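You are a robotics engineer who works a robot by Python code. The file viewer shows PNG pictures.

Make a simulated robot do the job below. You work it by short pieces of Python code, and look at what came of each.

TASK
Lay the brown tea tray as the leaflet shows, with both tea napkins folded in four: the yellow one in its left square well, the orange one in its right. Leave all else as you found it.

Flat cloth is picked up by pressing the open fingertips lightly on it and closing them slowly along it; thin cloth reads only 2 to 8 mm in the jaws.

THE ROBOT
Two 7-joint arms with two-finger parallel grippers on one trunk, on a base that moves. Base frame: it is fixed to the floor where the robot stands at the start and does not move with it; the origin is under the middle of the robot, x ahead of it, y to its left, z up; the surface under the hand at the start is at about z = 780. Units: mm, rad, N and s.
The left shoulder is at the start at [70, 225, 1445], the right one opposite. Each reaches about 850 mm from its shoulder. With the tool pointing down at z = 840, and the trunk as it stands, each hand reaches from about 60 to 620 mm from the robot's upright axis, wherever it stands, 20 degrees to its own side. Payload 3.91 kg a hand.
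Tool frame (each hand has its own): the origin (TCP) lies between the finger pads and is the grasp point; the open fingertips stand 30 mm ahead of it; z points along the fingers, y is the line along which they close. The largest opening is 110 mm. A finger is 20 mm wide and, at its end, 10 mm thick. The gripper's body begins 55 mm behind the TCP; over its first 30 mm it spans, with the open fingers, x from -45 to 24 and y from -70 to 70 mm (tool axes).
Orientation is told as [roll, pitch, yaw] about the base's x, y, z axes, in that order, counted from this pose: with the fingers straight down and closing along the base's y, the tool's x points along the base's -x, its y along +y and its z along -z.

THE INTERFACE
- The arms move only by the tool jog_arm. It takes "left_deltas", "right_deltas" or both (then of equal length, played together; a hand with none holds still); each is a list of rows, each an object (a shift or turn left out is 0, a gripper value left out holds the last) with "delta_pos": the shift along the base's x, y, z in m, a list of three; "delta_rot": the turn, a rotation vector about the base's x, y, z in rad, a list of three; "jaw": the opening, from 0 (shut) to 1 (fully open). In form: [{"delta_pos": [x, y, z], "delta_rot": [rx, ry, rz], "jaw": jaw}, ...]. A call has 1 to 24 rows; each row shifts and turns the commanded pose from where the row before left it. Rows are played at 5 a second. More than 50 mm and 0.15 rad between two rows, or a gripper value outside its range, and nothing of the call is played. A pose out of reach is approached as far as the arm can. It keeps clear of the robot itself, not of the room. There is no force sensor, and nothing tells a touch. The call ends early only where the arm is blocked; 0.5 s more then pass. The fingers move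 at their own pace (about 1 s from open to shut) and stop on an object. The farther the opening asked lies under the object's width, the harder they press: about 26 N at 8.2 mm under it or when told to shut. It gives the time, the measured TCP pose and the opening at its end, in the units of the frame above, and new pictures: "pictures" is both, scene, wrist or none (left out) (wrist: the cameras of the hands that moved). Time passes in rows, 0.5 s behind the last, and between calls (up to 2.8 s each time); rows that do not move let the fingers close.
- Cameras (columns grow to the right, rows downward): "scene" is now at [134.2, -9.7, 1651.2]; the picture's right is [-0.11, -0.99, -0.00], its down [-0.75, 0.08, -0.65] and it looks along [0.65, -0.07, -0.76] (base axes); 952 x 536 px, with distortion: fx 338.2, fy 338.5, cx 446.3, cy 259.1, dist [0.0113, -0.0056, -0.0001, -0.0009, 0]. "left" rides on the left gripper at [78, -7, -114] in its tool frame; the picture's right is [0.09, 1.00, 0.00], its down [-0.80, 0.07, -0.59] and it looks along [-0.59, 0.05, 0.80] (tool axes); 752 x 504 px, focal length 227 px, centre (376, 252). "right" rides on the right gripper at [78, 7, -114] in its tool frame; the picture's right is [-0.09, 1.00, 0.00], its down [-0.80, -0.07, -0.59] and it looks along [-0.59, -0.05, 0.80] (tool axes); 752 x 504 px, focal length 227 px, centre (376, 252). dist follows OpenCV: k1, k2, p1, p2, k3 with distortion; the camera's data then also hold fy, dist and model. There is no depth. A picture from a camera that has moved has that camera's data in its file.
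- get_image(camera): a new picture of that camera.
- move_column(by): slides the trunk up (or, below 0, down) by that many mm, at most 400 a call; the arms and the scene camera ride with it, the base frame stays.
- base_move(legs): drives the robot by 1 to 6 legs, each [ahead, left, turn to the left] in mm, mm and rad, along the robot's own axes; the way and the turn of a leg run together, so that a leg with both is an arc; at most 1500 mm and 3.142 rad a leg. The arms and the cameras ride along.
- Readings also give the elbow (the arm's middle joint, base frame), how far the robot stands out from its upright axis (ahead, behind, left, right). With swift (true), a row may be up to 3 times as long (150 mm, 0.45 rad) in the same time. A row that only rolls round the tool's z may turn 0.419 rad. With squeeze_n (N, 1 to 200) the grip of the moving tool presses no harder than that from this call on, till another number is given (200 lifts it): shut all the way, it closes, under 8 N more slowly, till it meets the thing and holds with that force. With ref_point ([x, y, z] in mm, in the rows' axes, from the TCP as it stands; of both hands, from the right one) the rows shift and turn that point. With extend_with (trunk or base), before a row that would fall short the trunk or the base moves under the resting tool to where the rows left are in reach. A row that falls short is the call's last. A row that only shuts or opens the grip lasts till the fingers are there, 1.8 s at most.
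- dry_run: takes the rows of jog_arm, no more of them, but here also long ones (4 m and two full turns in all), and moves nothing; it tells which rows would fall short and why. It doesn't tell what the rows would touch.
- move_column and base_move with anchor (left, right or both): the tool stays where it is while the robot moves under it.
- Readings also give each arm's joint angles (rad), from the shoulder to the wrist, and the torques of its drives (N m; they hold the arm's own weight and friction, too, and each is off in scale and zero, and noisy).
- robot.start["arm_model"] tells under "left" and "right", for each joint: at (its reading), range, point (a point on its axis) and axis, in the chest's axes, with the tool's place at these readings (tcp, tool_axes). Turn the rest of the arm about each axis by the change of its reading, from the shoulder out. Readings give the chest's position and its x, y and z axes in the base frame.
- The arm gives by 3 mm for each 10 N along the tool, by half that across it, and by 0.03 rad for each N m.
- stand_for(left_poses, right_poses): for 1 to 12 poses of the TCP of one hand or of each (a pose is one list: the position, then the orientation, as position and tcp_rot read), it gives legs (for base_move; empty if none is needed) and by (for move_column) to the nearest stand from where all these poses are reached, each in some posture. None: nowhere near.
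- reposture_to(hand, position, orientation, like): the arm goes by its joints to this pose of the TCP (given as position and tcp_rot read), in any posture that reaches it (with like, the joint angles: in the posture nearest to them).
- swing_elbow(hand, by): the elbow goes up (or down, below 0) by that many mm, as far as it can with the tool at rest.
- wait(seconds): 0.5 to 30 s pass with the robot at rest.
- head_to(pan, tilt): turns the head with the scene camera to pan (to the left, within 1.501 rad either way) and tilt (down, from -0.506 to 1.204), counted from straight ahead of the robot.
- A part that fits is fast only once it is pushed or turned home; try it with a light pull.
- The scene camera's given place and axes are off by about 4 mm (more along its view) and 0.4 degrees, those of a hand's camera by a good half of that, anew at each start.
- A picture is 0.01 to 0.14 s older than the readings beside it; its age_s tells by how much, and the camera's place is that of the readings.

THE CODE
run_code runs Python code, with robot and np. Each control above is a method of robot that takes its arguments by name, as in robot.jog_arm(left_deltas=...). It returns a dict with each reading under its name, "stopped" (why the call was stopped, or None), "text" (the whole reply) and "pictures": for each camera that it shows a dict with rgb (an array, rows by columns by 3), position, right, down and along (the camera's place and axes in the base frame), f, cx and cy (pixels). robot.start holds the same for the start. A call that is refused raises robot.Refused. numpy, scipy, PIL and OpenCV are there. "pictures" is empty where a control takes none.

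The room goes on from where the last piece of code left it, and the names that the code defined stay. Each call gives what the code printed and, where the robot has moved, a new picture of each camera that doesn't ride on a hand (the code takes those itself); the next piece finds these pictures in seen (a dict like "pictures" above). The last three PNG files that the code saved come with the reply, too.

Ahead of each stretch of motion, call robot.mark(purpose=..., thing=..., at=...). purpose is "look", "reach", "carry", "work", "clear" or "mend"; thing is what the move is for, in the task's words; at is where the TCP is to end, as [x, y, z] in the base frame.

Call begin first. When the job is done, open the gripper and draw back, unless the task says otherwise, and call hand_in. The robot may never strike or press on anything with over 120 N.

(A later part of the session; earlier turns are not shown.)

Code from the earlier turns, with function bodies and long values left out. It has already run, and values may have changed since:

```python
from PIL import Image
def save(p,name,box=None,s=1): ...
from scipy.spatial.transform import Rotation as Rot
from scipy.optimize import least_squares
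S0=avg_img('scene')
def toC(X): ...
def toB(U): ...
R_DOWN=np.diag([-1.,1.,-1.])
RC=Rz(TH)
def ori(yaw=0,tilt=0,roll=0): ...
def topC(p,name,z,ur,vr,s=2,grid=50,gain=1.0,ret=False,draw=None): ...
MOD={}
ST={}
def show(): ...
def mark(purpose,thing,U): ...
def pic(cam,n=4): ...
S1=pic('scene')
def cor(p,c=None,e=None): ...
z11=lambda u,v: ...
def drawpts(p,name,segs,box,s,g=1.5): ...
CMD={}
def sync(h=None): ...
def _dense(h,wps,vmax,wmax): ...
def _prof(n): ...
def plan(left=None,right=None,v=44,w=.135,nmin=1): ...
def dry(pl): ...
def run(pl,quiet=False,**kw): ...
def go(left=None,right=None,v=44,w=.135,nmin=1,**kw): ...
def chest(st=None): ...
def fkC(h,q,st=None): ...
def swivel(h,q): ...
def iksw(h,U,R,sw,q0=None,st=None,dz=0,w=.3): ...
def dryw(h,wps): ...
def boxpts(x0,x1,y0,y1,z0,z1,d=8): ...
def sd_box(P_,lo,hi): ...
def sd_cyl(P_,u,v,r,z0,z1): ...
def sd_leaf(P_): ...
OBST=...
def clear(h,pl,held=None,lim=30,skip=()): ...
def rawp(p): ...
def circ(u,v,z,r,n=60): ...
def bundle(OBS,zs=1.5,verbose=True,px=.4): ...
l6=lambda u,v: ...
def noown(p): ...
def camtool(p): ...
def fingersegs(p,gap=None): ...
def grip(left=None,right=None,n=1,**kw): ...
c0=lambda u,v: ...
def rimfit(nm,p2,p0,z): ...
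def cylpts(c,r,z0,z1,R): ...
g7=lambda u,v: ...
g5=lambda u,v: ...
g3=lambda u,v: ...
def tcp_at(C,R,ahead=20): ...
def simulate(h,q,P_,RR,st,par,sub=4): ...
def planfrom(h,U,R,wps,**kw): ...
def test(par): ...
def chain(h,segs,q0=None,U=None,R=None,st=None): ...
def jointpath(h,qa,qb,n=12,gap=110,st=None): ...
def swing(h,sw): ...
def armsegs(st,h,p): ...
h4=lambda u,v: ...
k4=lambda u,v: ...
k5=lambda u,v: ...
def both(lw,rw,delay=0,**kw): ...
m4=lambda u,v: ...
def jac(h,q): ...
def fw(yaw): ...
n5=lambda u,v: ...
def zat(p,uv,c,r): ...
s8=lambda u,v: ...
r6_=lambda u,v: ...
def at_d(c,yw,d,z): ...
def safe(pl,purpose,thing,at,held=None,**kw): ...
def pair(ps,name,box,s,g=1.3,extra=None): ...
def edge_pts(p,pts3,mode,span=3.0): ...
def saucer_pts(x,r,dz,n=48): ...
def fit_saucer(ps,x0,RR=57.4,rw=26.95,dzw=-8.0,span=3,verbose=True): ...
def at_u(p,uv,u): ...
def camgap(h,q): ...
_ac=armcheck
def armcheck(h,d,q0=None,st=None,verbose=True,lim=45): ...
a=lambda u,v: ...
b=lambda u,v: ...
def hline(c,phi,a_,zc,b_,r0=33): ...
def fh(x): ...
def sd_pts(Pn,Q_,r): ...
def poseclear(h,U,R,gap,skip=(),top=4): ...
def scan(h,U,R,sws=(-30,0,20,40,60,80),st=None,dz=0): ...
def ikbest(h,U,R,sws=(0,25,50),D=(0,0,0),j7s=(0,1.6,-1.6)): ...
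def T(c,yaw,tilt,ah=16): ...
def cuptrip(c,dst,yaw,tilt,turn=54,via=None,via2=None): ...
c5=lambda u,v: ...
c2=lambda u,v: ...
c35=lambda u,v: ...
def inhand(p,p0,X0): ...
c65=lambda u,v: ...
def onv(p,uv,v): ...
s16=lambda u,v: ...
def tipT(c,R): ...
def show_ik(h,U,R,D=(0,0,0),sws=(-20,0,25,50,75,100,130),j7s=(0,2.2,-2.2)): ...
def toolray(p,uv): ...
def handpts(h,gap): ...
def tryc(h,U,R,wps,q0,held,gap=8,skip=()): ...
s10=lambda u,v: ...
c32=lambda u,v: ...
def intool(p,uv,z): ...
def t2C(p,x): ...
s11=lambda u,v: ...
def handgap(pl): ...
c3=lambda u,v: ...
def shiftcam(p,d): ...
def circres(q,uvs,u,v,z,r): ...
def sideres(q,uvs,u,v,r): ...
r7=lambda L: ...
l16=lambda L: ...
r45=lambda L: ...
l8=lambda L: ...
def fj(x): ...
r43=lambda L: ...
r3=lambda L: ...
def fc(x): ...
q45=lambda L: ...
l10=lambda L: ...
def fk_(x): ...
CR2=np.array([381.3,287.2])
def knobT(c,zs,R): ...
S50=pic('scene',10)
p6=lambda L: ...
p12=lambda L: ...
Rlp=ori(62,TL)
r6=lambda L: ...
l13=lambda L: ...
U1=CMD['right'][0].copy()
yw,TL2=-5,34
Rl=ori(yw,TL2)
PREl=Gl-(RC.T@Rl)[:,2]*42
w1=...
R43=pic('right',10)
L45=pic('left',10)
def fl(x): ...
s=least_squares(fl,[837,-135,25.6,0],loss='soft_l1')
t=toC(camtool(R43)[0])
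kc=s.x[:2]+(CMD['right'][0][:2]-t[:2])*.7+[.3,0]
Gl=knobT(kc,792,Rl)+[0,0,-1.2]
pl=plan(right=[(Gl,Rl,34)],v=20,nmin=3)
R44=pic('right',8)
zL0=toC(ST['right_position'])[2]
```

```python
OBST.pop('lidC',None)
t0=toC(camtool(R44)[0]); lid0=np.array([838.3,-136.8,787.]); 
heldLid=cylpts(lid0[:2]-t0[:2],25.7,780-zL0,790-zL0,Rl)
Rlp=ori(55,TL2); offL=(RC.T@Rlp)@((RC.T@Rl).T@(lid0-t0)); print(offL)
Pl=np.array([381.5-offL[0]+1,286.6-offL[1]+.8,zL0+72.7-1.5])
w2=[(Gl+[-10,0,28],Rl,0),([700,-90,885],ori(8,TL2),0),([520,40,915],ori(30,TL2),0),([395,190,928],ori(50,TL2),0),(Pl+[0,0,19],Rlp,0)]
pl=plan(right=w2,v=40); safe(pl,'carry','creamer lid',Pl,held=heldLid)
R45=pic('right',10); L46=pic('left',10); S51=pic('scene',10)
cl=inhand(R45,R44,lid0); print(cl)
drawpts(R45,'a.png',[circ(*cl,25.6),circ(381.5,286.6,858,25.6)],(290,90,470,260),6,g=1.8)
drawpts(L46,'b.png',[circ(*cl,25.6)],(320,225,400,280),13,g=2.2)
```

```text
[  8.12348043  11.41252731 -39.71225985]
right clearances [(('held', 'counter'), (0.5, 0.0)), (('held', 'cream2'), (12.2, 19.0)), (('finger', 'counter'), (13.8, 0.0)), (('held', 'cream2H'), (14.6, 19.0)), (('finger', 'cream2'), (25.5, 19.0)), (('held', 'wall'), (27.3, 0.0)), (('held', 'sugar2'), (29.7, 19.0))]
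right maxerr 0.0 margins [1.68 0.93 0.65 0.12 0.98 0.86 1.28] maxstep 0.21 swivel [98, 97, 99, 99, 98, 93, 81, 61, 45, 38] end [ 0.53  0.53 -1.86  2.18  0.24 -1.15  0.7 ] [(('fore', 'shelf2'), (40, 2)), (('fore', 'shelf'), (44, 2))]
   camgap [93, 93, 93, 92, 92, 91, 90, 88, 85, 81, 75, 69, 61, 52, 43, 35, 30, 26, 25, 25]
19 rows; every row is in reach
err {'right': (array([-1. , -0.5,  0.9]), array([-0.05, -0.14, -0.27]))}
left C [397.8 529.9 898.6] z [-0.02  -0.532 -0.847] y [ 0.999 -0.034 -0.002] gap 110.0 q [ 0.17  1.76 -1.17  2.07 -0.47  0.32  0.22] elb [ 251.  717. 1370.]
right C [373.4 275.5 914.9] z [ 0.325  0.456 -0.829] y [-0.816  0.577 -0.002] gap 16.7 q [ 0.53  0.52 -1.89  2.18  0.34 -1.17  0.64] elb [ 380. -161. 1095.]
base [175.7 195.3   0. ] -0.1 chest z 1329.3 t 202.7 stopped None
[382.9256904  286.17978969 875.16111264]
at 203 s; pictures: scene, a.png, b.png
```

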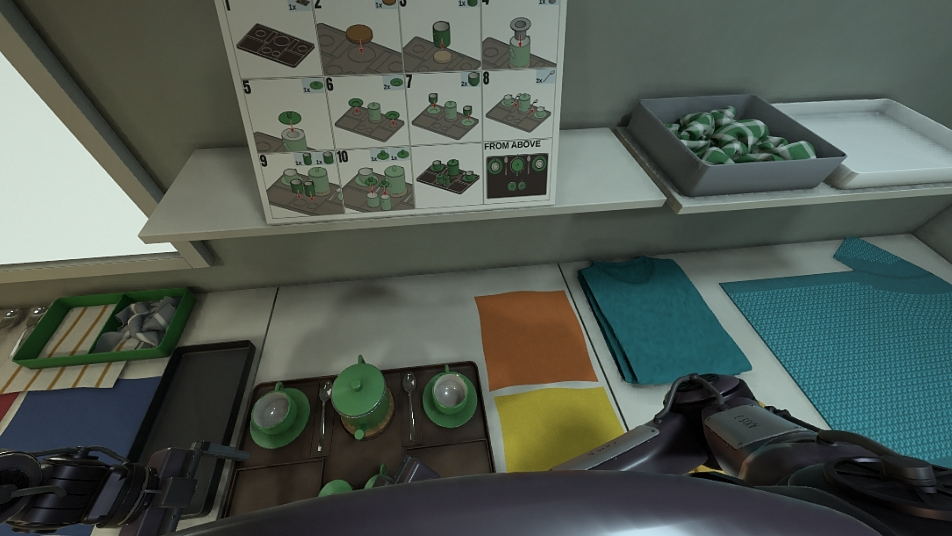

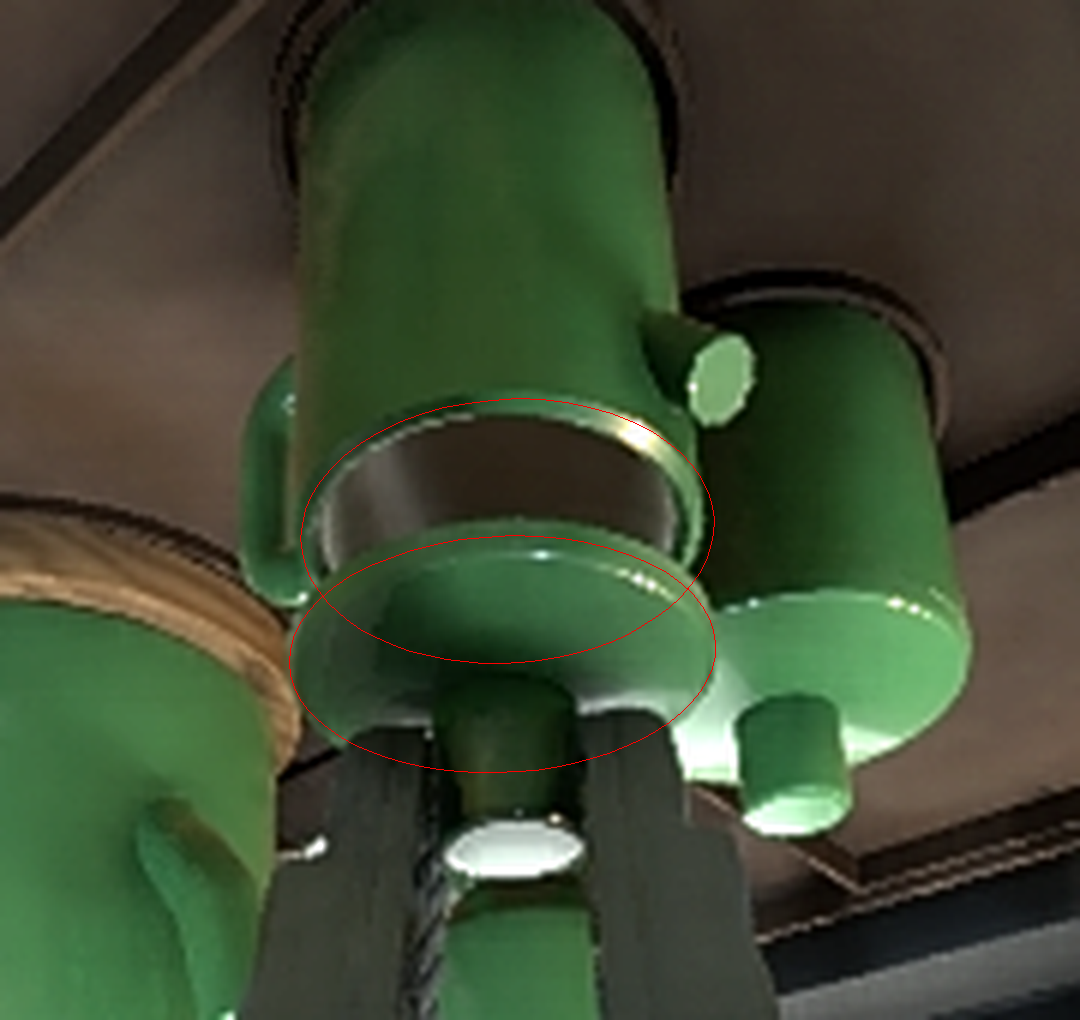

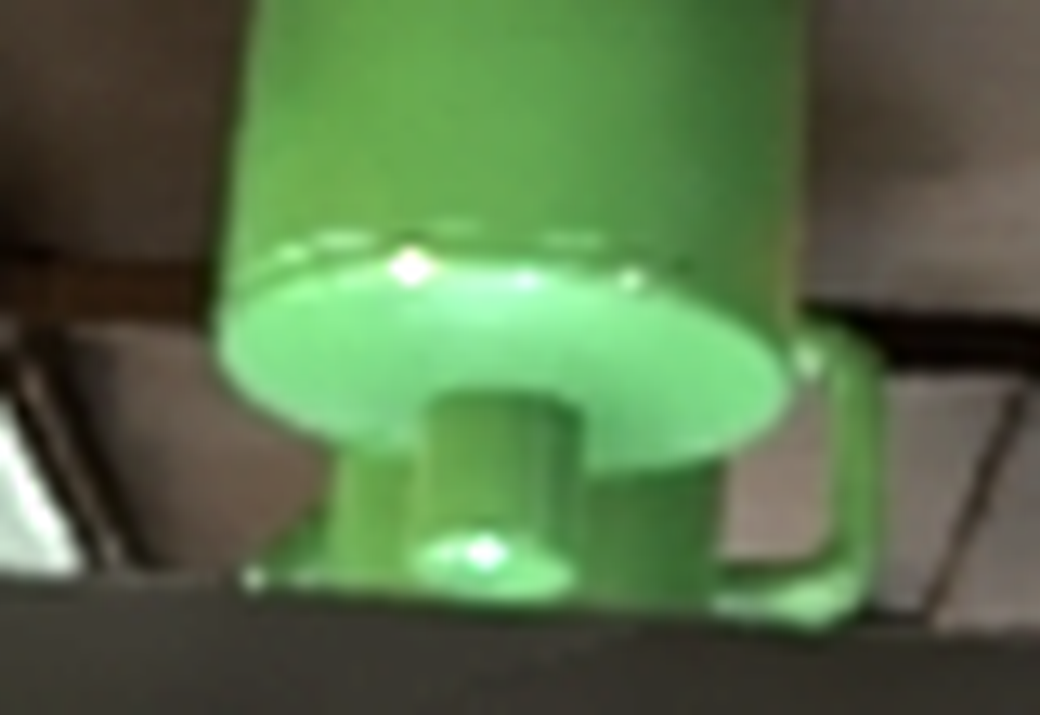

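```python
def fl(x):
    u,v,z,lu,lv,lz=x[:6]; q=cor(R45)
    return sideres(q,r6([(299,170),(297,450),(668,200),(678,290)]),u,v,25.5)+circres(q,r6([(297,535),(703,515),(510,392)]),u,v,z,25.5)+circres(q,r6([(505,518),(400,538),(620,540)]),lu,lv,lz,25.3)+circres(q,r6([(290,650),(716,645)]),lu,lv,lz+2,25.6)+[(lz-z-18.4)*.3]
s=least_squares(fl,[382,286,857,383,286,874],loss='soft_l1'); J=s.jac; C_=np.linalg.inv(J.T@J)*.16
print(np.round(s.x,1).tolist(),np.sqrt(np.mean(s.fun**2)),'sd',[np.sqrt(C_[i,i]+C_[i+3,i+3]-2*C_[i,i+3]).round(1) for i in (0,1,2)])
im=Image.new('RGB',(1440,640))
im.paste(drawpts(S50,None,[circ(384,288,858,25.6)],(355,452,400,492),16,g=1.8),(0,0)); im.paste(drawpts(S51,None,[circ(384,288,879,25.6)],(355,452,400,492),16,g=1.8),(720,0)); im.save('a.png')
```

```text
[383.1, 287.1, 855.5, 382.8, 285.9, 873.2] 0.192083296689322 sd [np.float64(0.7), np.float64(0.8), np.float64(0.9)]
at 203 s; pictures: a.png
```

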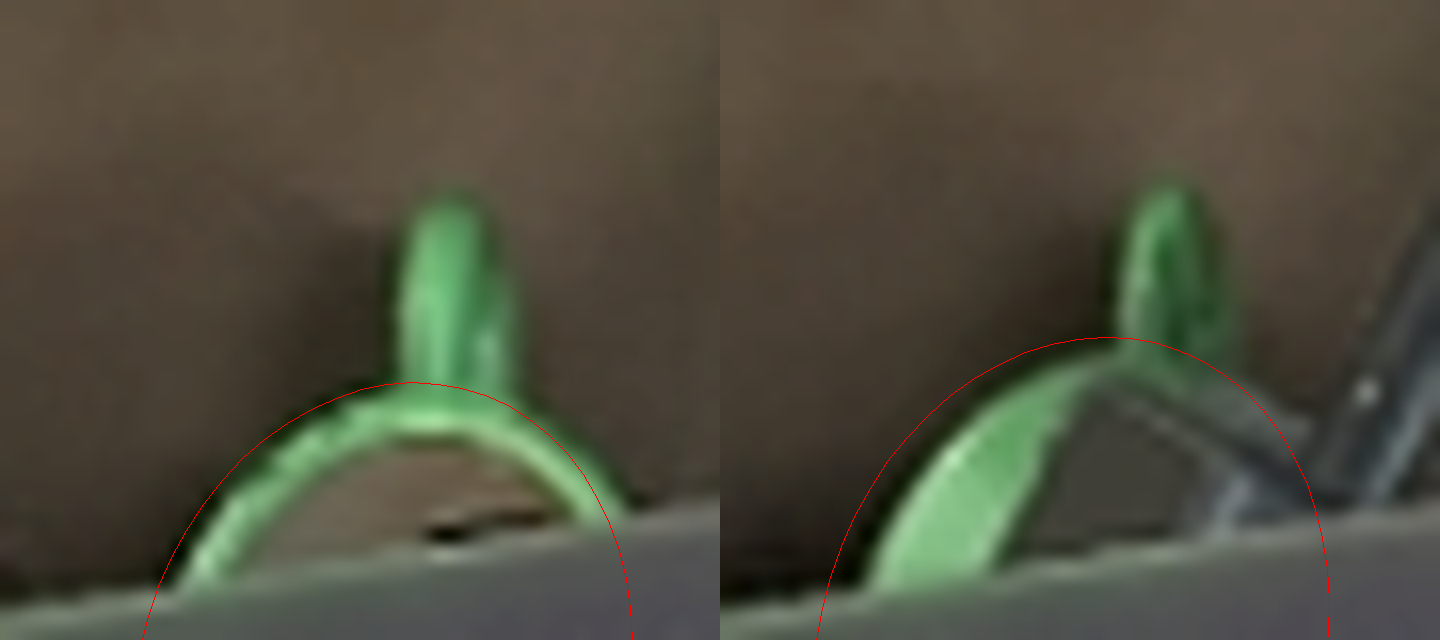

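```python
H=CMD['right'][0].copy(); Pn=np.array([H[0]+.3,H[1]+1.0,H[2]-19.0])
pl=plan(right=[(Pn+[0,0,9],Rlp,0),(Pn,Rlp,0)],v=8,nmin=3); safe(pl,'carry','creamer lid',Pn)
R46=pic('right',10)
drawpts(R46,'a.png',[],(290,90,470,260),6,g=1.8)
```

```text
right clearances [(('finger', 'cream2'), (6.5, 4.0)), (('finger', 'cream2H'), (19.3, 4.0))]
right maxerr 0.0 margins [1.64 0.92 0.67 0.33 1.13 0.84 2.35] maxstep 0.08 swivel [36, 35, 35, 35, 35] end [ 0.49  0.54 -1.84  2.13  0.27 -1.1   0.65] []
   camgap [22, 24, 25, 26, 26]
4 rows; every row is in reach
err {'right': (array([-1.9,  0.1,  2.1]), array([-0.13, -0.14, -0.48]))}
left C [397.9 530.  898.6] z [-0.02  -0.532 -0.847] y [ 0.999 -0.034 -0.002] gap 110.0 q [ 0.17  1.76 -1.17  2.07 -0.47  0.32  0.21] elb [ 251.  717. 1370.]
right C [372.8 277.1 897.1] z [ 0.327  0.454 -0.829] y [-0.814  0.58  -0.003] gap 16.7 q [ 0.53  0.51 -1.91  2.13  0.36 -1.12  0.64] elb [ 378. -161. 1092.]
base [175.7 195.3   0. ] -0.1 chest z 1329.4 t 203.8 stopped None
at 204 s; pictures: scene, a.png
```

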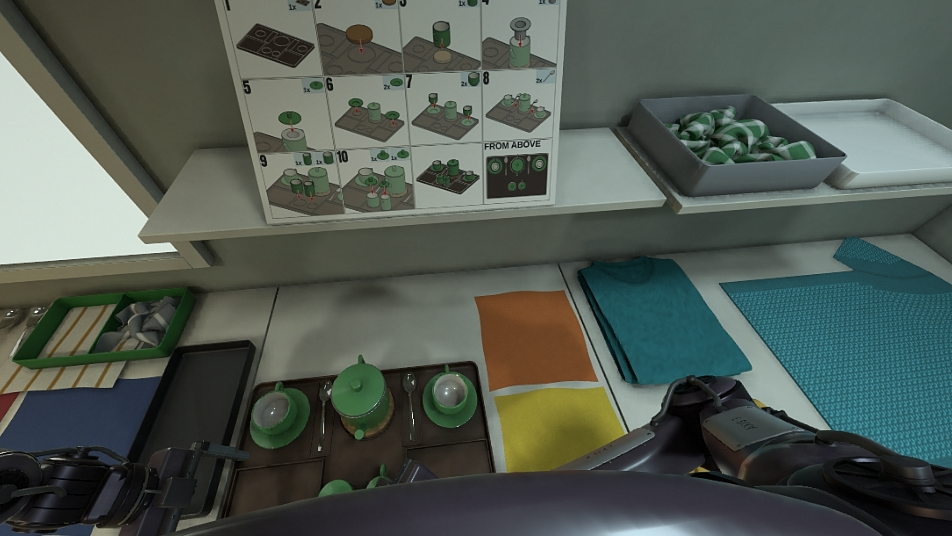

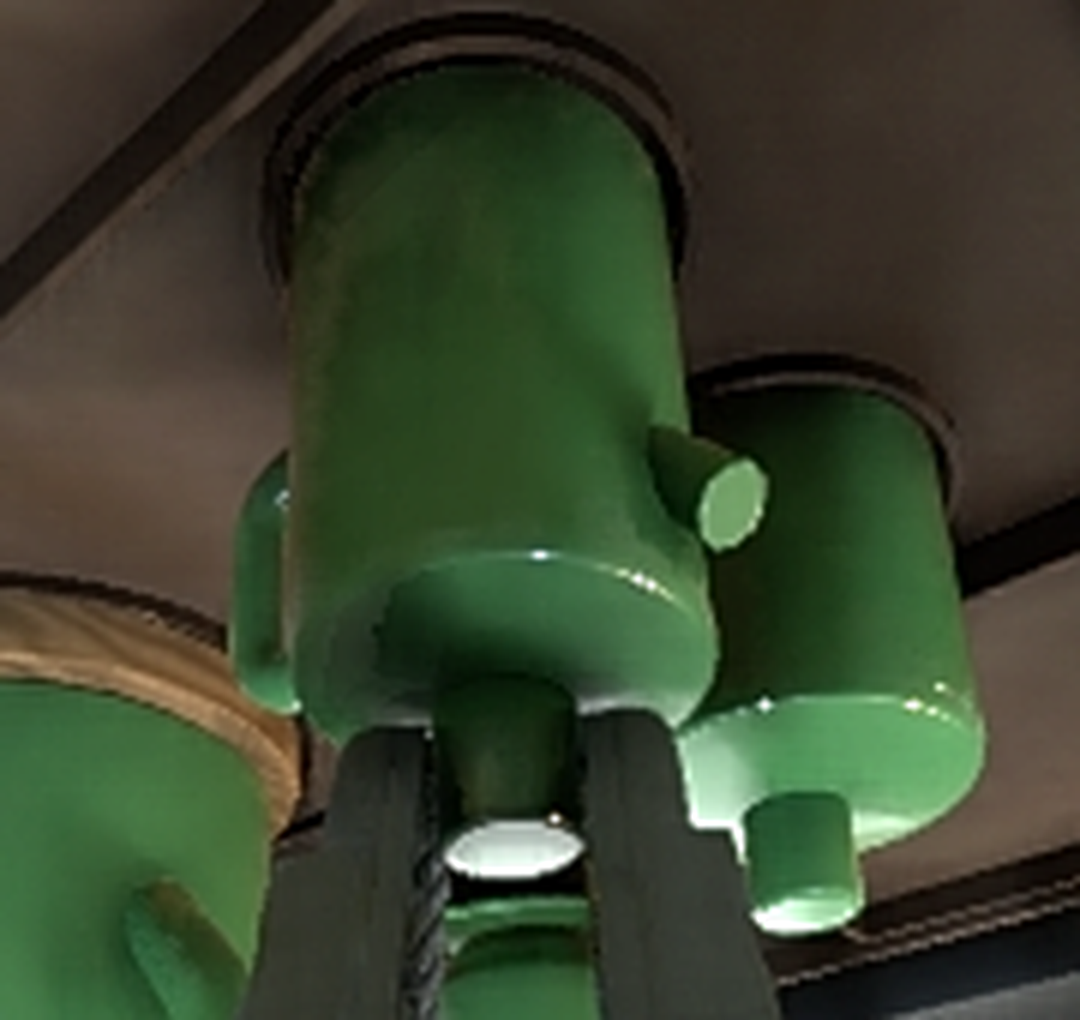

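```python
topC(S51,'a.png',781,(400,900),(-330,130),s=2.4,grid=50,gain=1.4)
topC(S1,'b.png',781,(230,900),(-330,620),s=1.5,grid=50,gain=1.4)
print(toC(S1['position']),toC(S0['position']),toC(S51['position']))
```

```text
[ 311.06696132  185.35014317 1652.2       ] [ 132.6399949    22.59118749 1651.2       ] [ 309.77378052  189.35734711 1536.5       ]
at 204 s; pictures: a.png, b.png
```

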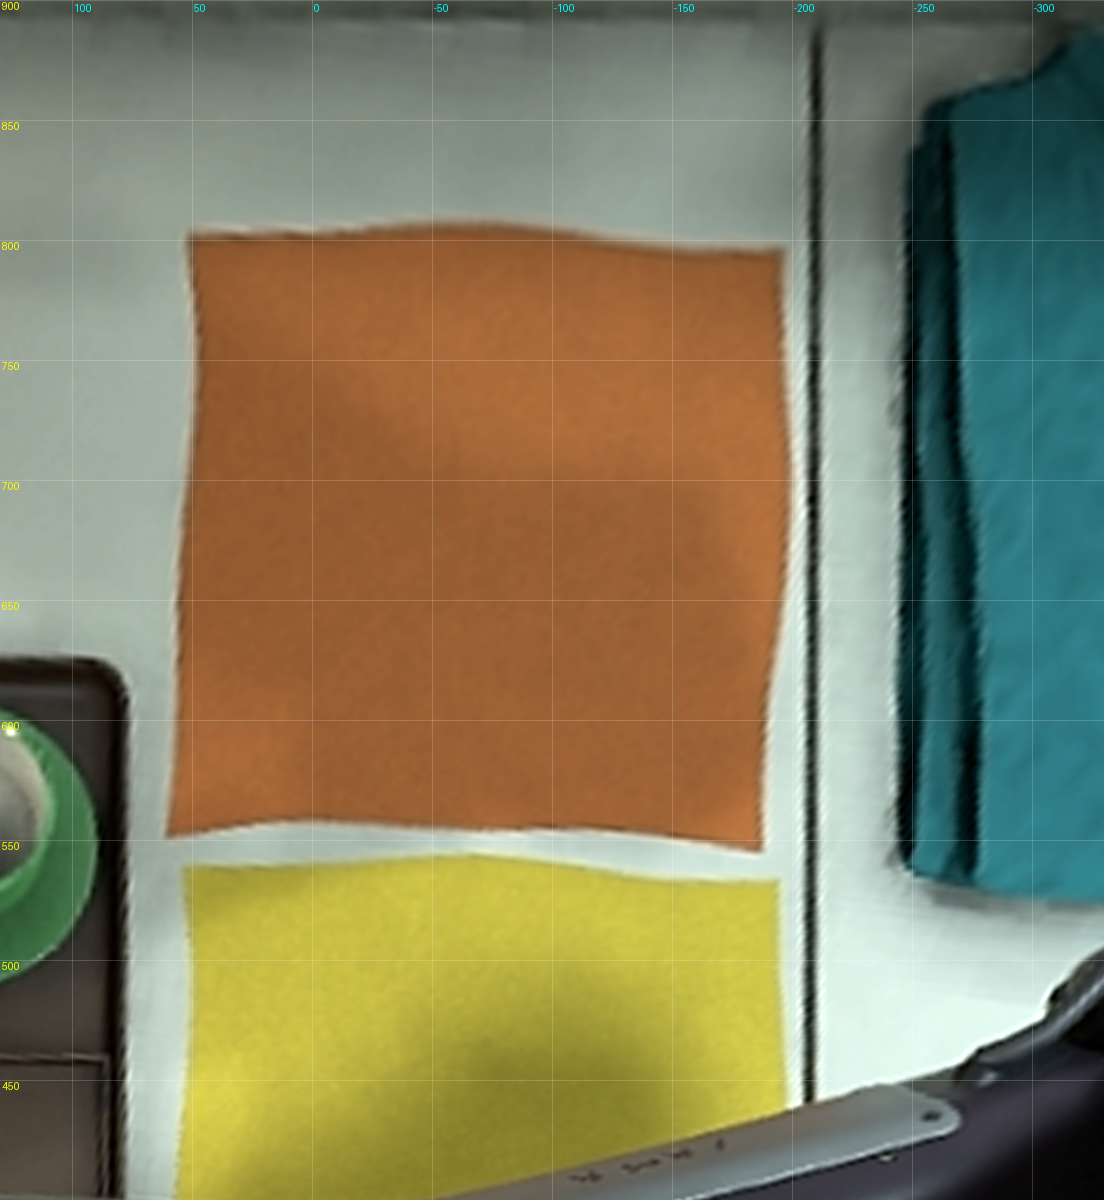

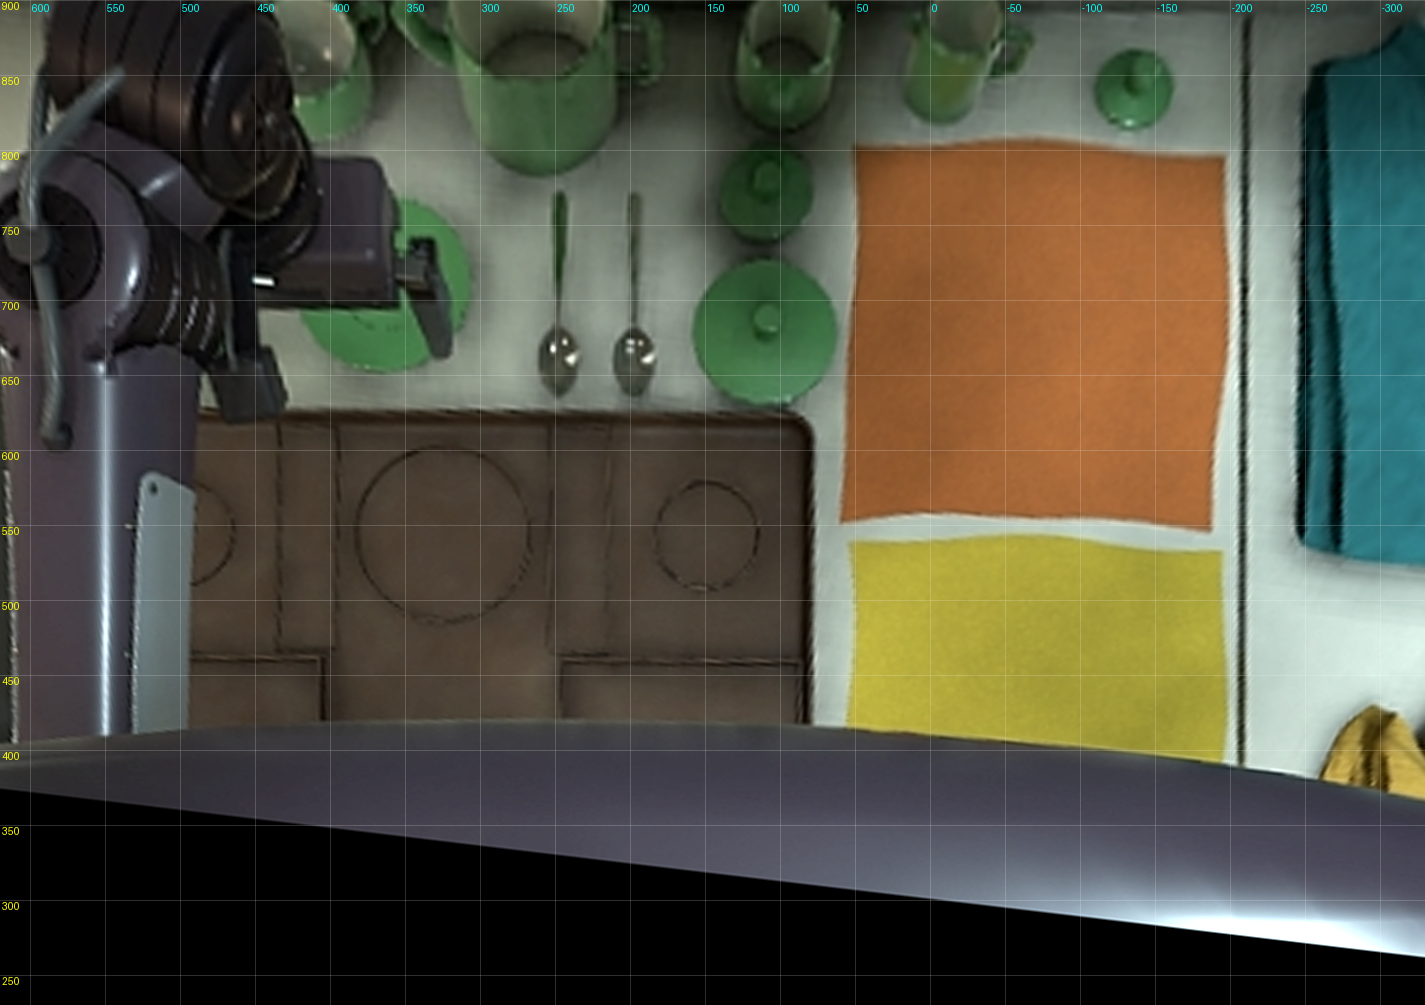

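```python
topC(S0,'a.png',781,(230,640),(-360,260),s=2.4,grid=50,gain=1.4)
save(S0,'b.png',None,1.6)
print(robot.start['text'][:3000])
```

```text
time: 0.0
left_position: [413.4, 162.3, 999.3]
left_tcp_rot: [-0.001, 0.001, 0.001]
left_finger_gap: 109.9
left_joint angles: [-0.108, -0.066, -0.052, 1.855, -0.387, -1.763, 0.426]
left_joint torques: [7.99, -1.25, -0.41, 8.1, -0.09, 0.15, -0.02]
left_elbow: [58.4, 201.2, 1146.5]
right_position: [519.8, -206.6, 1346.5]
right_tcp_rot: [0.0, -0.001, 0.0]
right_finger_gap: 109.8
right_joint angles: [2.309, 0.565, -2.131, 1.569, -1.463, 0.602, 2.433]
right_joint torques: [16.05, -1.47, 6.94, -4.57, -0.15, -0.01, -0.22]
right_elbow: [269.5, -373.4, 1613.5]
trunk travel left (down, up): [-940.0, 0.0]
robot x, y, heading: [-0.8, 1.4, -0.003]
stands out: [572.0, 265.0, 283.0, 452.0]
chest position: [5.4, 0.4, 1444.1]
chest axes: [[1.0, 0.0, -0.0035], [0.0, 1.0, 0.0005], [0.0035, -0.0005, 1.0]]
head pan, tilt: [-0.11, 0.859]
at 204 s; pictures: a.png, b.png
```

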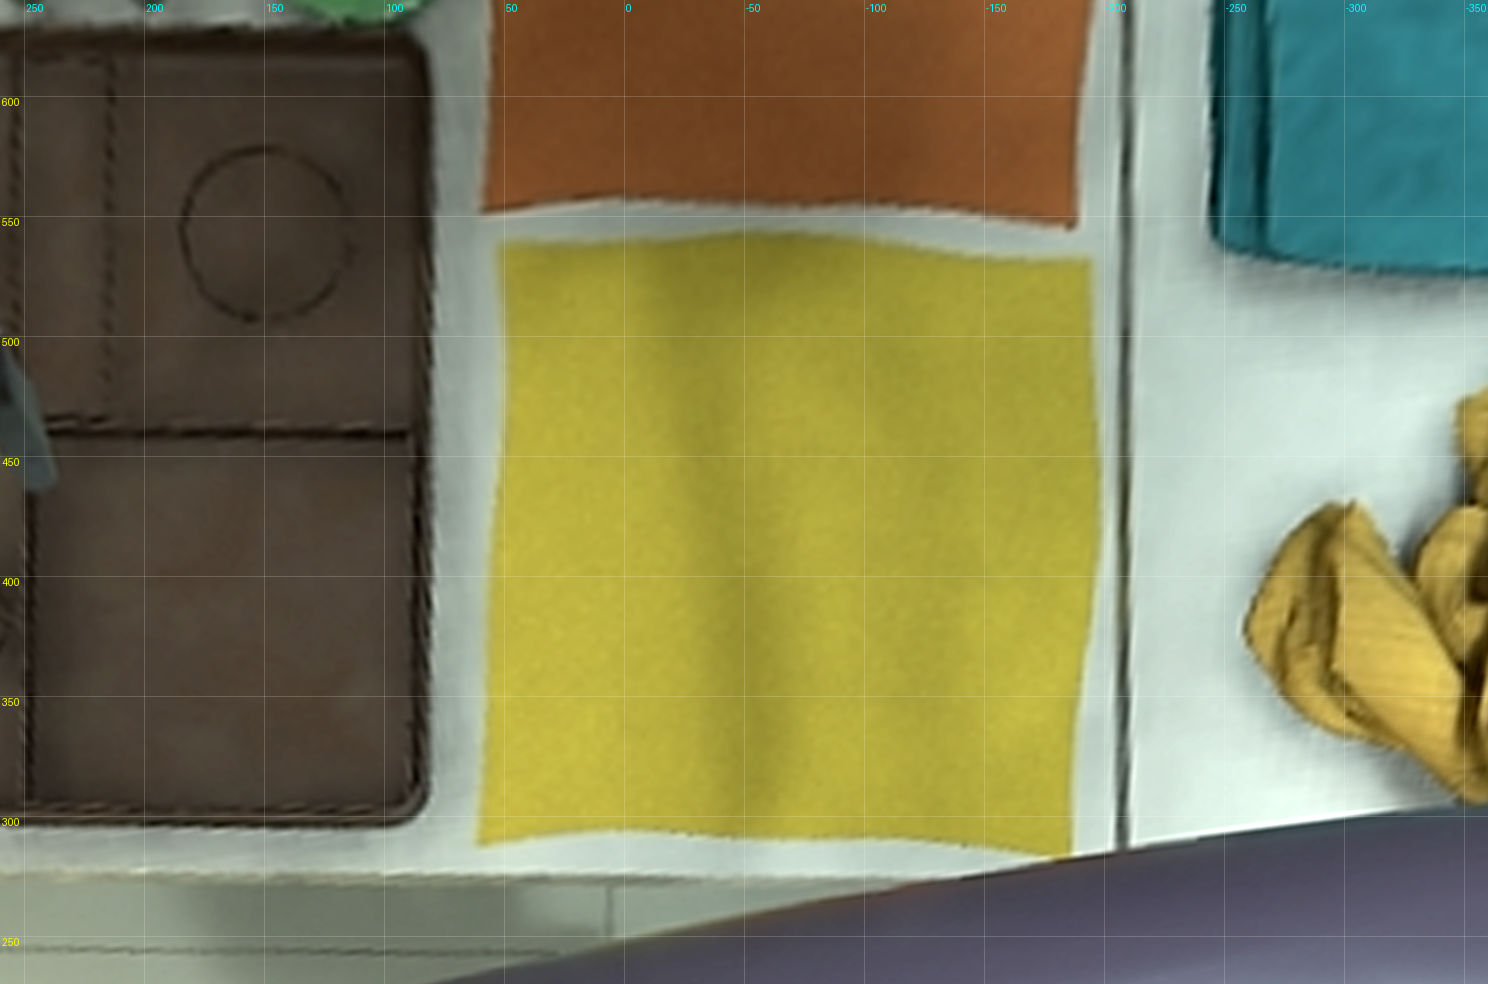

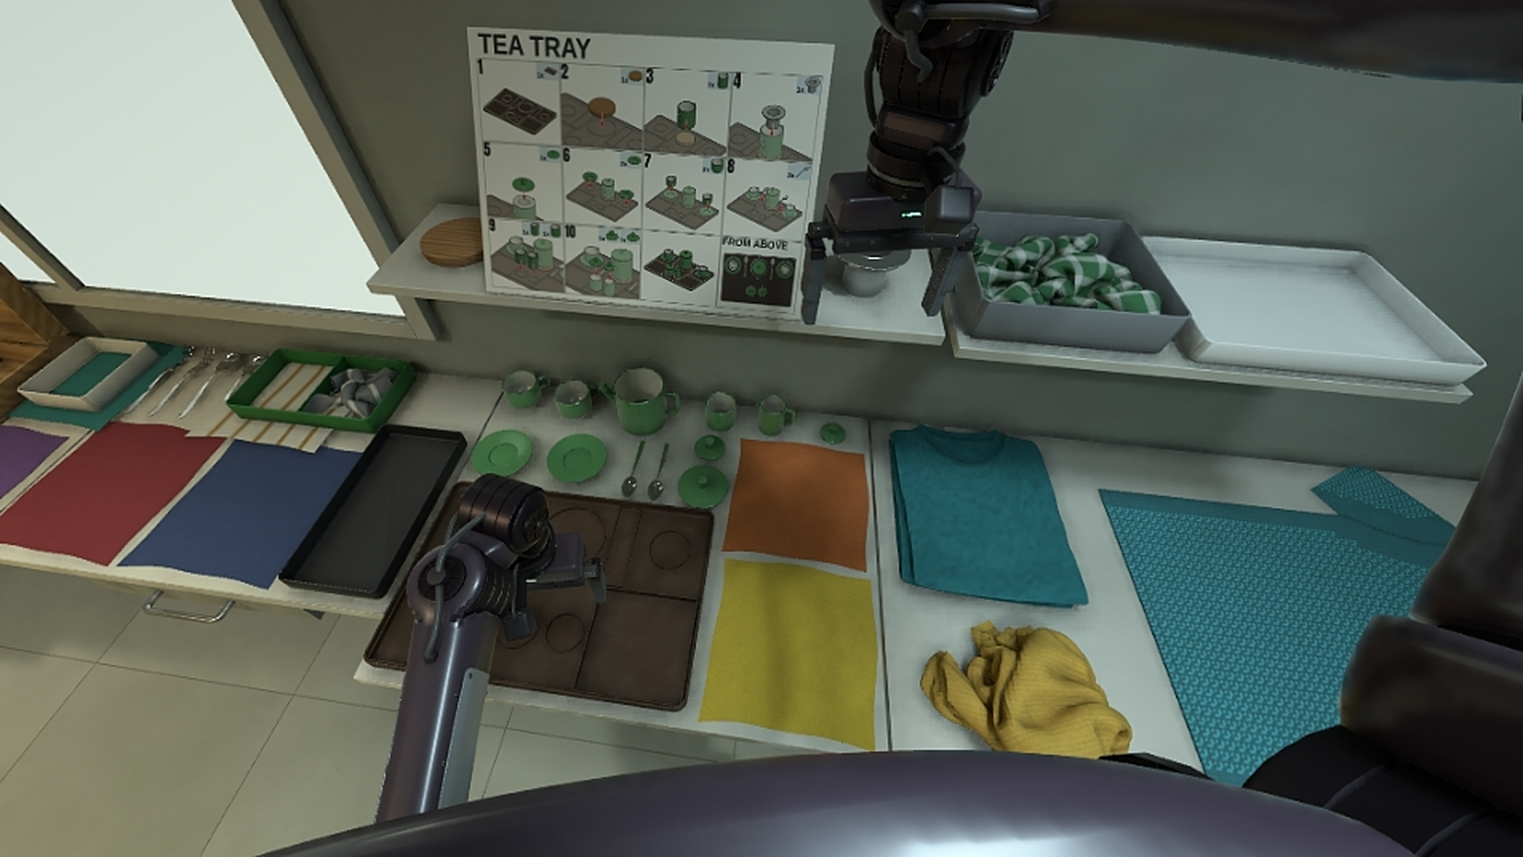

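```python
def R2rpy(R):
    return [float(x) for x in Rot.from_matrix(R@R_DOWN.T).as_euler('xyz')]
print(R2rpy(CMD['right'][1]),ST['right_tcp_rot'])
def pose(U,R): return [float(x) for x in toB(np.array(U,float))]+R2rpy(R)
def standC(lp=None,rp=None):
    kw={}
    if lp: kw['left_poses']=[pose(*x) for x in lp]
    if rp: kw['right_poses']=[pose(*x) for x in rp]
    r=robot.stand_for(**kw); x,y,hd=ST['robot x, y, heading']
    if r.get('legs') is None: return r['text']
    for a_,l_,t_ in r['legs']:
        n=50
        for i in range(n):
            h_=hd+t_*(i+.5)/n; x+=(a_*np.cos(h_)-l_*np.sin(h_))/n; y+=(a_*np.sin(h_)+l_*np.cos(h_))/n
        hd+=t_
    return toC(np.array([x,y,0]))[:2].round(),round(np.degrees(hd)+13.8,1),r.get('by')
for vc in (-250,-150,-68,330,480,600):
    for uu in (700,):
        print(vc,uu,standC([([uu,vc+420,815],ori(-90,0)),([uu,vc-40,815],ori(0,0))],[([uu,vc-420,815],ori(90,0)),([uu,vc+40,815],ori(0,0))]))
```

```text
[-5.551115123125783e-17, -0.5934119456780722, 0.7190756518216639] [-0.004, -0.593, 0.713]
-250 700 (array([ 250., -105.]), np.float64(-15.1), -300.0)
-150 700 (array([ 250., -105.]), np.float64(-0.1), -200.0)
-68 700 (array([250., -30.]), np.float64(-0.1), -200.0)
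330 700 (array([251., 345.]), np.float64(-0.1), -200.0)
480 700 (array([251., 495.]), np.float64(-0.1), -200.0)
600 700 (array([251., 570.]), np.float64(-0.1), -200.0)
at 204 s; pictures: scene
```

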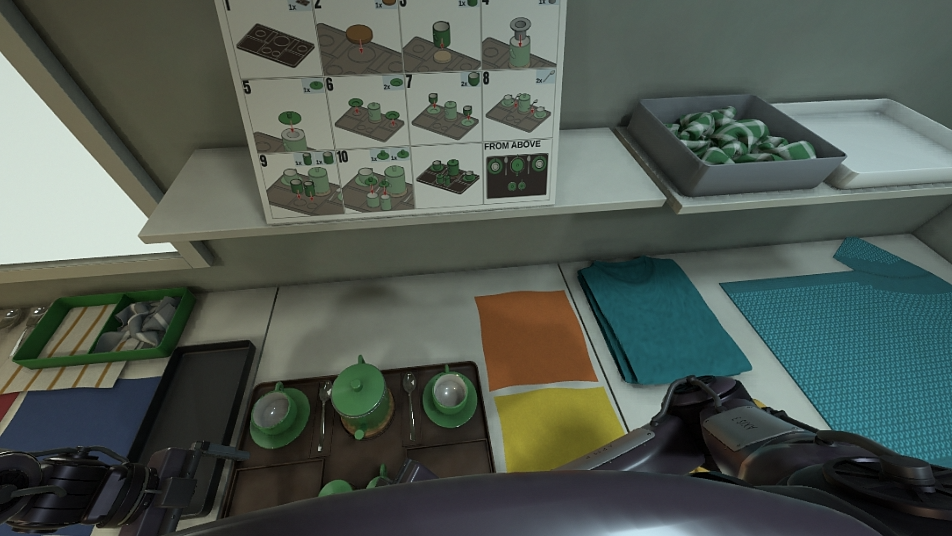

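```python
def fakest(bu,bv,dz=0):
    st=dict(ST); x,y,hd=ST['robot x, y, heading']; cur=toC(np.array([x,y,0]))
    st['chest position']=list(np.array(ST['chest position'])+toB(np.array([bu-cur[0],bv-cur[1],dz]))); return st
OBST['shirt']=lambda P_:sd_box(P_,*[525,890,-560,-243,780,800]) if False else np.linalg.norm(np.maximum(np.abs(P_-[707,-400,790])-[183,157,12],0),axis=-1)
OBST['rag']=lambda P_:np.linalg.norm(np.maximum(np.abs(P_-[385,-385,805])-[110,128,35],0),axis=-1)
OBST['cream2']=lambda P_:np.minimum(sd_cyl(P_,*CR2,25.7,786,865),sd_cyl(P_,*CR2,8.8,786,882))
def sim2(segs,q0,U0,R0,st,verbose=True):
    "segs: list of dict(left=wps,right=wps); plays them in step; returns joint ends"
    q=dict(q0); U=dict(U0); R=dict(R0); old={h:CMD[h] for h in q}
    try:
      for i,sg in enumerate(segs):
        for h in q: CMD[h]=[np.array(U[h],float),R[h],40/110]
        pl=plan(**sg); QQ={}; txt=''
        for h in pl:
            Q,E,b_=_ac(h,pl[h],q[h],st,False); QQ[h]=Q; rg=MOD[h]['rng']; mg=np.minimum(Q-rg[:,0],rg[:,1]-Q).min(0)
            txt+=' | %s e%.0f mg%.2f(j%d) st%.2f cam%.0f sw%.0f %s %s'%(h[0],E.max(),mg.min(),mg.argmin()+1,np.abs(np.diff(Q,axis=0)).max(),min(camgap(h,x) for x in Q),swivel(h,Q[-1]),Q[-1].round(1),[(k,v[0]) for k,v in sorted(b_.items(),key=lambda x:x[1][0])[:1]])
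            q[h]=Q[-1]; U[h]=pl[h]['P'][-1]; R[h]=pl[h]['R'][-1].as_matrix()
        g=''
        if len(pl)==2: g='hands%d arms%d'%(min(handgap(pl)),min(armgap(a_,b2,st) for a_,b2 in zip(QQ['left'],QQ['right'])))
        if verbose: print(i,'n%d'%len(next(iter(pl.values()))['rows']),g,txt)
    finally:
        for h in old: CMD[h]=old[h]
    return q,U,R
def armgap(ql,qr,st):
    t=np.linspace(0,1,10)[:,None]; W={}
    for h,q in (('left',ql),('right',qr)):
        p,R,pts=fkC(h,q,st); W[h]=np.r_[pts[3]+(pts[4]-pts[3])*t,pts[4]+(pts[5]-pts[4])*t,pts[5]+(p-pts[5])*t*.45]
    return np.linalg.norm(W['left'][:,None]-W['right'][None],axis=2).min()-100
print(fkC('right',np.array(ST['right_joint angles']),ST)[2].round(),toC(ST['right_position']))
```

```text
[[ 245.   45. 1330.]
 [ 245.  -25. 1330.]
 [ 284.  -69. 1262.]
 [ 375. -156. 1093.]
 [ 302.  117. 1051.]
 [ 306.  192. 1054.]
 [ 324.  217. 1008.]] [372.75885617 277.11457043 897.1       ]
at 204 s; pictures: none, as the robot has not moved
```

```python
def hp(tip,R): 
    "TCP for the lowest fingertip corner at tip"
    M=RC.T@R; cs=[M@np.array([s*9.5,0,30.3]) for s in (1,-1)]; c=(cs[0]+cs[1])/2
    return np.array([tip[0]-c[0],tip[1]-c[1],tip[2]-min(cs[0][2],cs[1][2])])
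def W_(tip,R,g=40): return (hp(tip,R),R,g)
q0={h:np.array(ST[h+'_joint angles']) for h in CMD}; U0={h:CMD[h][0].copy() for h in CMD}; R0={h:CMD[h][1] for h in CMD}
s1=dict(right=[(U0['right']+[-3,-6,42],Rlp,34),([415,175,965],ori(25,15),40)],left=[([440,490,965],ori(-115,18),40)])
q1,U1_,R1_=sim2([s1],q0,U0,R0,ST)
for BA,dz in [((60,-40),0),((60,-40),70)]:
  stA=fakest(*BA,dz); D=np.array([BA[0]-175.7,BA[1]-195.3,dz]); UA={h:U1_[h]+D for h in U1_}
  for nm,RL,RR in [('a',ori(-180,0),ori(0,0)),('a tilt',ori(-180,8),ori(0,8))]:
    print('==',BA,dz,nm)
    F=np.array([517,-70,781.]); N=np.array([305,-63,781.]); up=lambda z,dv=0:np.array([0,dv,z])
    TLo,TRo=ori(-90,15),ori(90,15)
    segs=[dict(left=[([480,30,930],ori(-165,8),40),W_(F+up(30),RL)],right=[W_(N+up(30),RR)]),
          dict(left=[W_(F,RL)],right=[W_(N,RR)]),
          dict(left=[W_(F+up(125,-15),RL),W_(F+up(110,5),RL),W_(F+up(6,112),RL)],right=[W_(N+up(125,-15),RR),W_(N+up(110,5),RR),W_(N+up(6,112),RR)]),
          dict(left=[W_(F+up(50,115),RL),W_([470,90,840],ori(-130,10)),W_([411,40,810],TLo)],right=[W_(N+up(50,110),RR),W_([350,-50,840],ori(50,10)),W_([411,-45,810],TRo)]),
          dict(left=[W_([411,40,782],TLo)],right=[W_([411,-45,782],TRo)]),
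          dict(left=[W_([390,40,1005],TLo)],right=[W_([390,-45,1005],TRo)])]
    qe,Ue,Re=sim2(segs,q1,UA,R1_,stA)
```

```text
0 n8 hands194 arms250  | l e0 mg0.26(j4) st0.12 cam86 sw109 [ 0.3  1.6 -0.8  2.3 -1.1  0.   0.2] [] | r e0 mg0.13(j4) st0.12 cam-9 sw23 [ 0.1  0.6 -1.3  2.4  0.4 -1.7  0.5] []
== (60, -40) 0 a
0 n12 hands102 arms112  | l e0 mg0.01(j5) st0.35 cam75 sw106 [ 1.2 -0.  -1.9  1.1 -1.2 -0.2 -0.5] [] | r e0 mg0.13(j4) st0.05 cam-9 sw5 [-0.2  0.3 -1.   2.   0.6 -1.6  0.4] []
1 n1 hands102 arms112  | l e0 mg0.31(j5) st0.10 cam75 sw108 [ 1.2 -0.  -1.9  1.  -1.1 -0.2 -0.5] [] | r e0 mg0.41(j6) st0.09 cam-4 sw-0 [-0.2  0.3 -0.9  1.9  0.6 -1.5  0.4] []
2 n9 hands102 arms112  | l e0 mg0.13(j5) st0.09 cam74 sw110 [ 1.2  0.3 -1.9  1.3 -1.  -0.2 -0.6] [] | r e0 mg0.13(j6) st0.16 cam-14 sw-0 [-0.   0.  -1.2  1.6  0.6 -1.6  0.6] []
3 n15 hands42 arms54  | l e0 mg0.29(j5) st0.13 cam70 sw88 [ 0.9  0.7 -1.6  1.8 -0.9 -0.4  0.9] [] | r e0 mg0.22(j2) st0.17 cam-8 sw-20 [-0.3 -0.2 -0.3  1.8 -0.3 -1.5 -1. ] []
4 n1 hands42 arms54  | l e0 mg0.52(j5) st0.08 cam69 sw88 [ 0.9  0.7 -1.7  1.7 -0.9 -0.4  0.8] [] | r e0 mg0.22(j2) st0.08 cam14 sw-18 [-0.3 -0.2 -0.3  1.7 -0.3 -1.4 -1. ] []
5 n8 hands42 arms53  | l e0 mg0.09(j5) st0.10 cam69 sw90 [ 1.3  0.8 -1.4  2.3 -1.4 -0.1  1.4] [] | r e63 mg0.00(j6) st0.32 cam7 sw-6 [-0.1 -0.  -0.6  2.3  0.3 -2.  -1.2] []
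== (60, -40) 0 a tilt
0 n12 hands128 arms138  | l e0 mg0.01(j5) st0.35 cam76 sw113 [ 1.2 -0.1 -1.9  0.9 -1.2  0.  -0.6] [] | r e0 mg0.13(j4) st0.04 cam-9 sw12 [-0.1  0.4 -1.2  2.   0.6 -1.5  0.6] []
1 n1 hands147 arms149  | l e0 mg0.24(j5) st0.13 cam86 sw117 [ 1.2 -0.1 -1.9  0.7 -1.2  0.  -0.6] [] | r e0 mg0.51(j4) st0.09 cam3 sw8 [-0.2  0.4 -1.1  1.9  0.6 -1.4  0.6] []
2 n9 hands147 arms149  | l e0 mg0.09(j5) st0.11 cam86 sw115 [ 1.2  0.2 -2.   1.1 -1.1  0.  -0.6] [] | r e0 mg0.23(j4) st0.16 cam-0 sw9 [ 0.1  0.1 -1.3  1.7  0.5 -1.5  0.8] []
3 n15 hands42 arms54  | l e0 mg0.27(j5) st0.13 cam71 sw89 [ 1.   0.7 -1.7  1.8 -0.9 -0.4  0.9] [] | r e0 mg0.22(j2) st0.19 cam-2 sw-19 [-0.3 -0.2 -0.2  1.8 -0.4 -1.5 -1. ] []
4 n1 hands42 arms54  | l e0 mg0.53(j5) st0.08 cam70 sw89 [ 0.9  0.7 -1.7  1.7 -0.9 -0.4  0.8] [] | r e0 mg0.22(j2) st0.08 cam9 sw-18 [-0.3 -0.1 -0.2  1.7 -0.4 -1.4 -1. ] []
5 n8 hands42 arms54  | l e0 mg0.11(j5) st0.10 cam70 sw91 [ 1.3  0.8 -1.5  2.3 -1.4 -0.1  1.4] [] | r e154 mg0.00(j6) st0.32 cam2 sw-23 [-0.3 -0.3 -0.4  2.3 -0.2 -2.  -1. ] []
== (60, -40) 70 a
0 n12 hands102 arms111  | l e0 mg0.00(j5) st0.25 cam67 sw100 [ 1.  -0.1 -1.8  0.8 -1.1 -0.3 -0.7] [] | r e0 mg0.13(j4) st0.07 cam-9 sw-6 [-0.3  0.2 -0.8  1.7  0.5 -1.4  0.4] []
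1 n1 hands102 arms112  | l e0 mg0.24(j2) st0.18 cam71 sw106 [ 1.  -0.2 -1.8  0.6 -1.  -0.2 -0.8] [] | r e0 mg0.53(j2) st0.10 cam10 sw-10 [-0.3  0.1 -0.8  1.6  0.5 -1.3  0.3] []
2 n9 hands102 arms112  | l e0 mg0.17(j5) st0.14 cam67 sw102 [ 1.   0.2 -1.8  1.  -1.  -0.3 -0.8] [] | r e0 mg0.35(j6) st0.17 cam-8 sw-10 [-0.1 -0.1 -1.   1.4  0.5 -1.3  0.5] []
3 n15 hands42 arms54  | l e0 mg0.31(j5) st0.12 cam60 sw76 [ 0.6  0.7 -1.4  1.6 -0.9 -0.5  0.6] [] | r e0 mg0.35(j2) st0.13 cam5 sw-7 [-0.2 -0.  -0.3  1.5 -0.6 -1.3 -0.7] []
4 n1 hands42 arms54  | l e0 mg0.58(j5) st0.10 cam60 sw76 [ 0.6  0.6 -1.4  1.5 -0.8 -0.5  0.5] [] | r e0 mg0.37(j2) st0.10 cam16 sw-3 [-0.1  0.  -0.3  1.4 -0.6 -1.2 -0.7] []
5 n8 hands42 arms54  | l e0 mg0.06(j5) st0.13 cam59 sw78 [ 0.9  0.8 -1.3  2.1 -1.4 -0.4  1.2] [] | r e0 mg0.01(j2) st0.14 cam-9 sw-31 [-0.3 -0.4 -0.2  2.1 -0.6 -1.9 -0.9] []
== (60, -40) 70 a tilt
0 n12 hands125 arms135  | l e0 mg0.01(j5) st0.27 cam68 sw125 [ 1.  -0.3 -1.8  0.4 -1.2 -0.1 -0.9] [] | r e0 mg0.13(j4) st0.07 cam-9 sw2 [-0.2  0.3 -1.   1.8  0.5 -1.3  0.6] []
1 n1 hands147 arms131  | l e5 mg0.02(j2) st0.69 cam84 sw165 [ 1.  -0.4 -2.5  0.3 -0.9  0.5 -0.5] [] | r e0 mg0.69(j2) st0.10 cam15 sw-1 [-0.2  0.3 -1.   1.7  0.4 -1.2  0.6] []
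2 n9 hands147 arms131  | l e0 mg0.02(j2) st0.20 cam94 sw132 [ 1.2  0.1 -2.2  0.9 -0.9  0.2 -0.6] [] | r e0 mg0.42(j4) st0.17 cam0 sw-1 [-0.   0.  -1.2  1.4  0.5 -1.3  0.7] []
3 n15 hands42 arms54  | l e0 mg0.33(j3) st0.13 cam72 sw95 [ 1.   0.6 -1.8  1.6 -0.7 -0.3  0.8] [] | r e0 mg0.43(j2) st0.14 cam8 sw-1 [-0.1  0.  -0.3  1.5 -0.8 -1.2 -0.5] []
4 n1 hands42 arms54  | l e0 mg0.71(j3) st0.10 cam72 sw96 [ 0.9  0.6 -1.9  1.5 -0.7 -0.3  0.7] [] | r e0 mg0.43(j2) st0.10 cam18 sw3 [-0.1  0.1 -0.4  1.4 -0.7 -1.1 -0.5] []
5 n8 hands42 arms54  | l e0 mg0.29(j5) st0.12 cam72 sw92 [ 1.3  0.8 -1.6  2.2 -1.2 -0.3  1.3] [] | r e0 mg0.01(j2) st0.25 cam-11 sw-31 [-0.3 -0.4 -0.2  2.1 -0.6 -1.9 -0.9] []
at 204 s; pictures: none, as the robot has not moved
```

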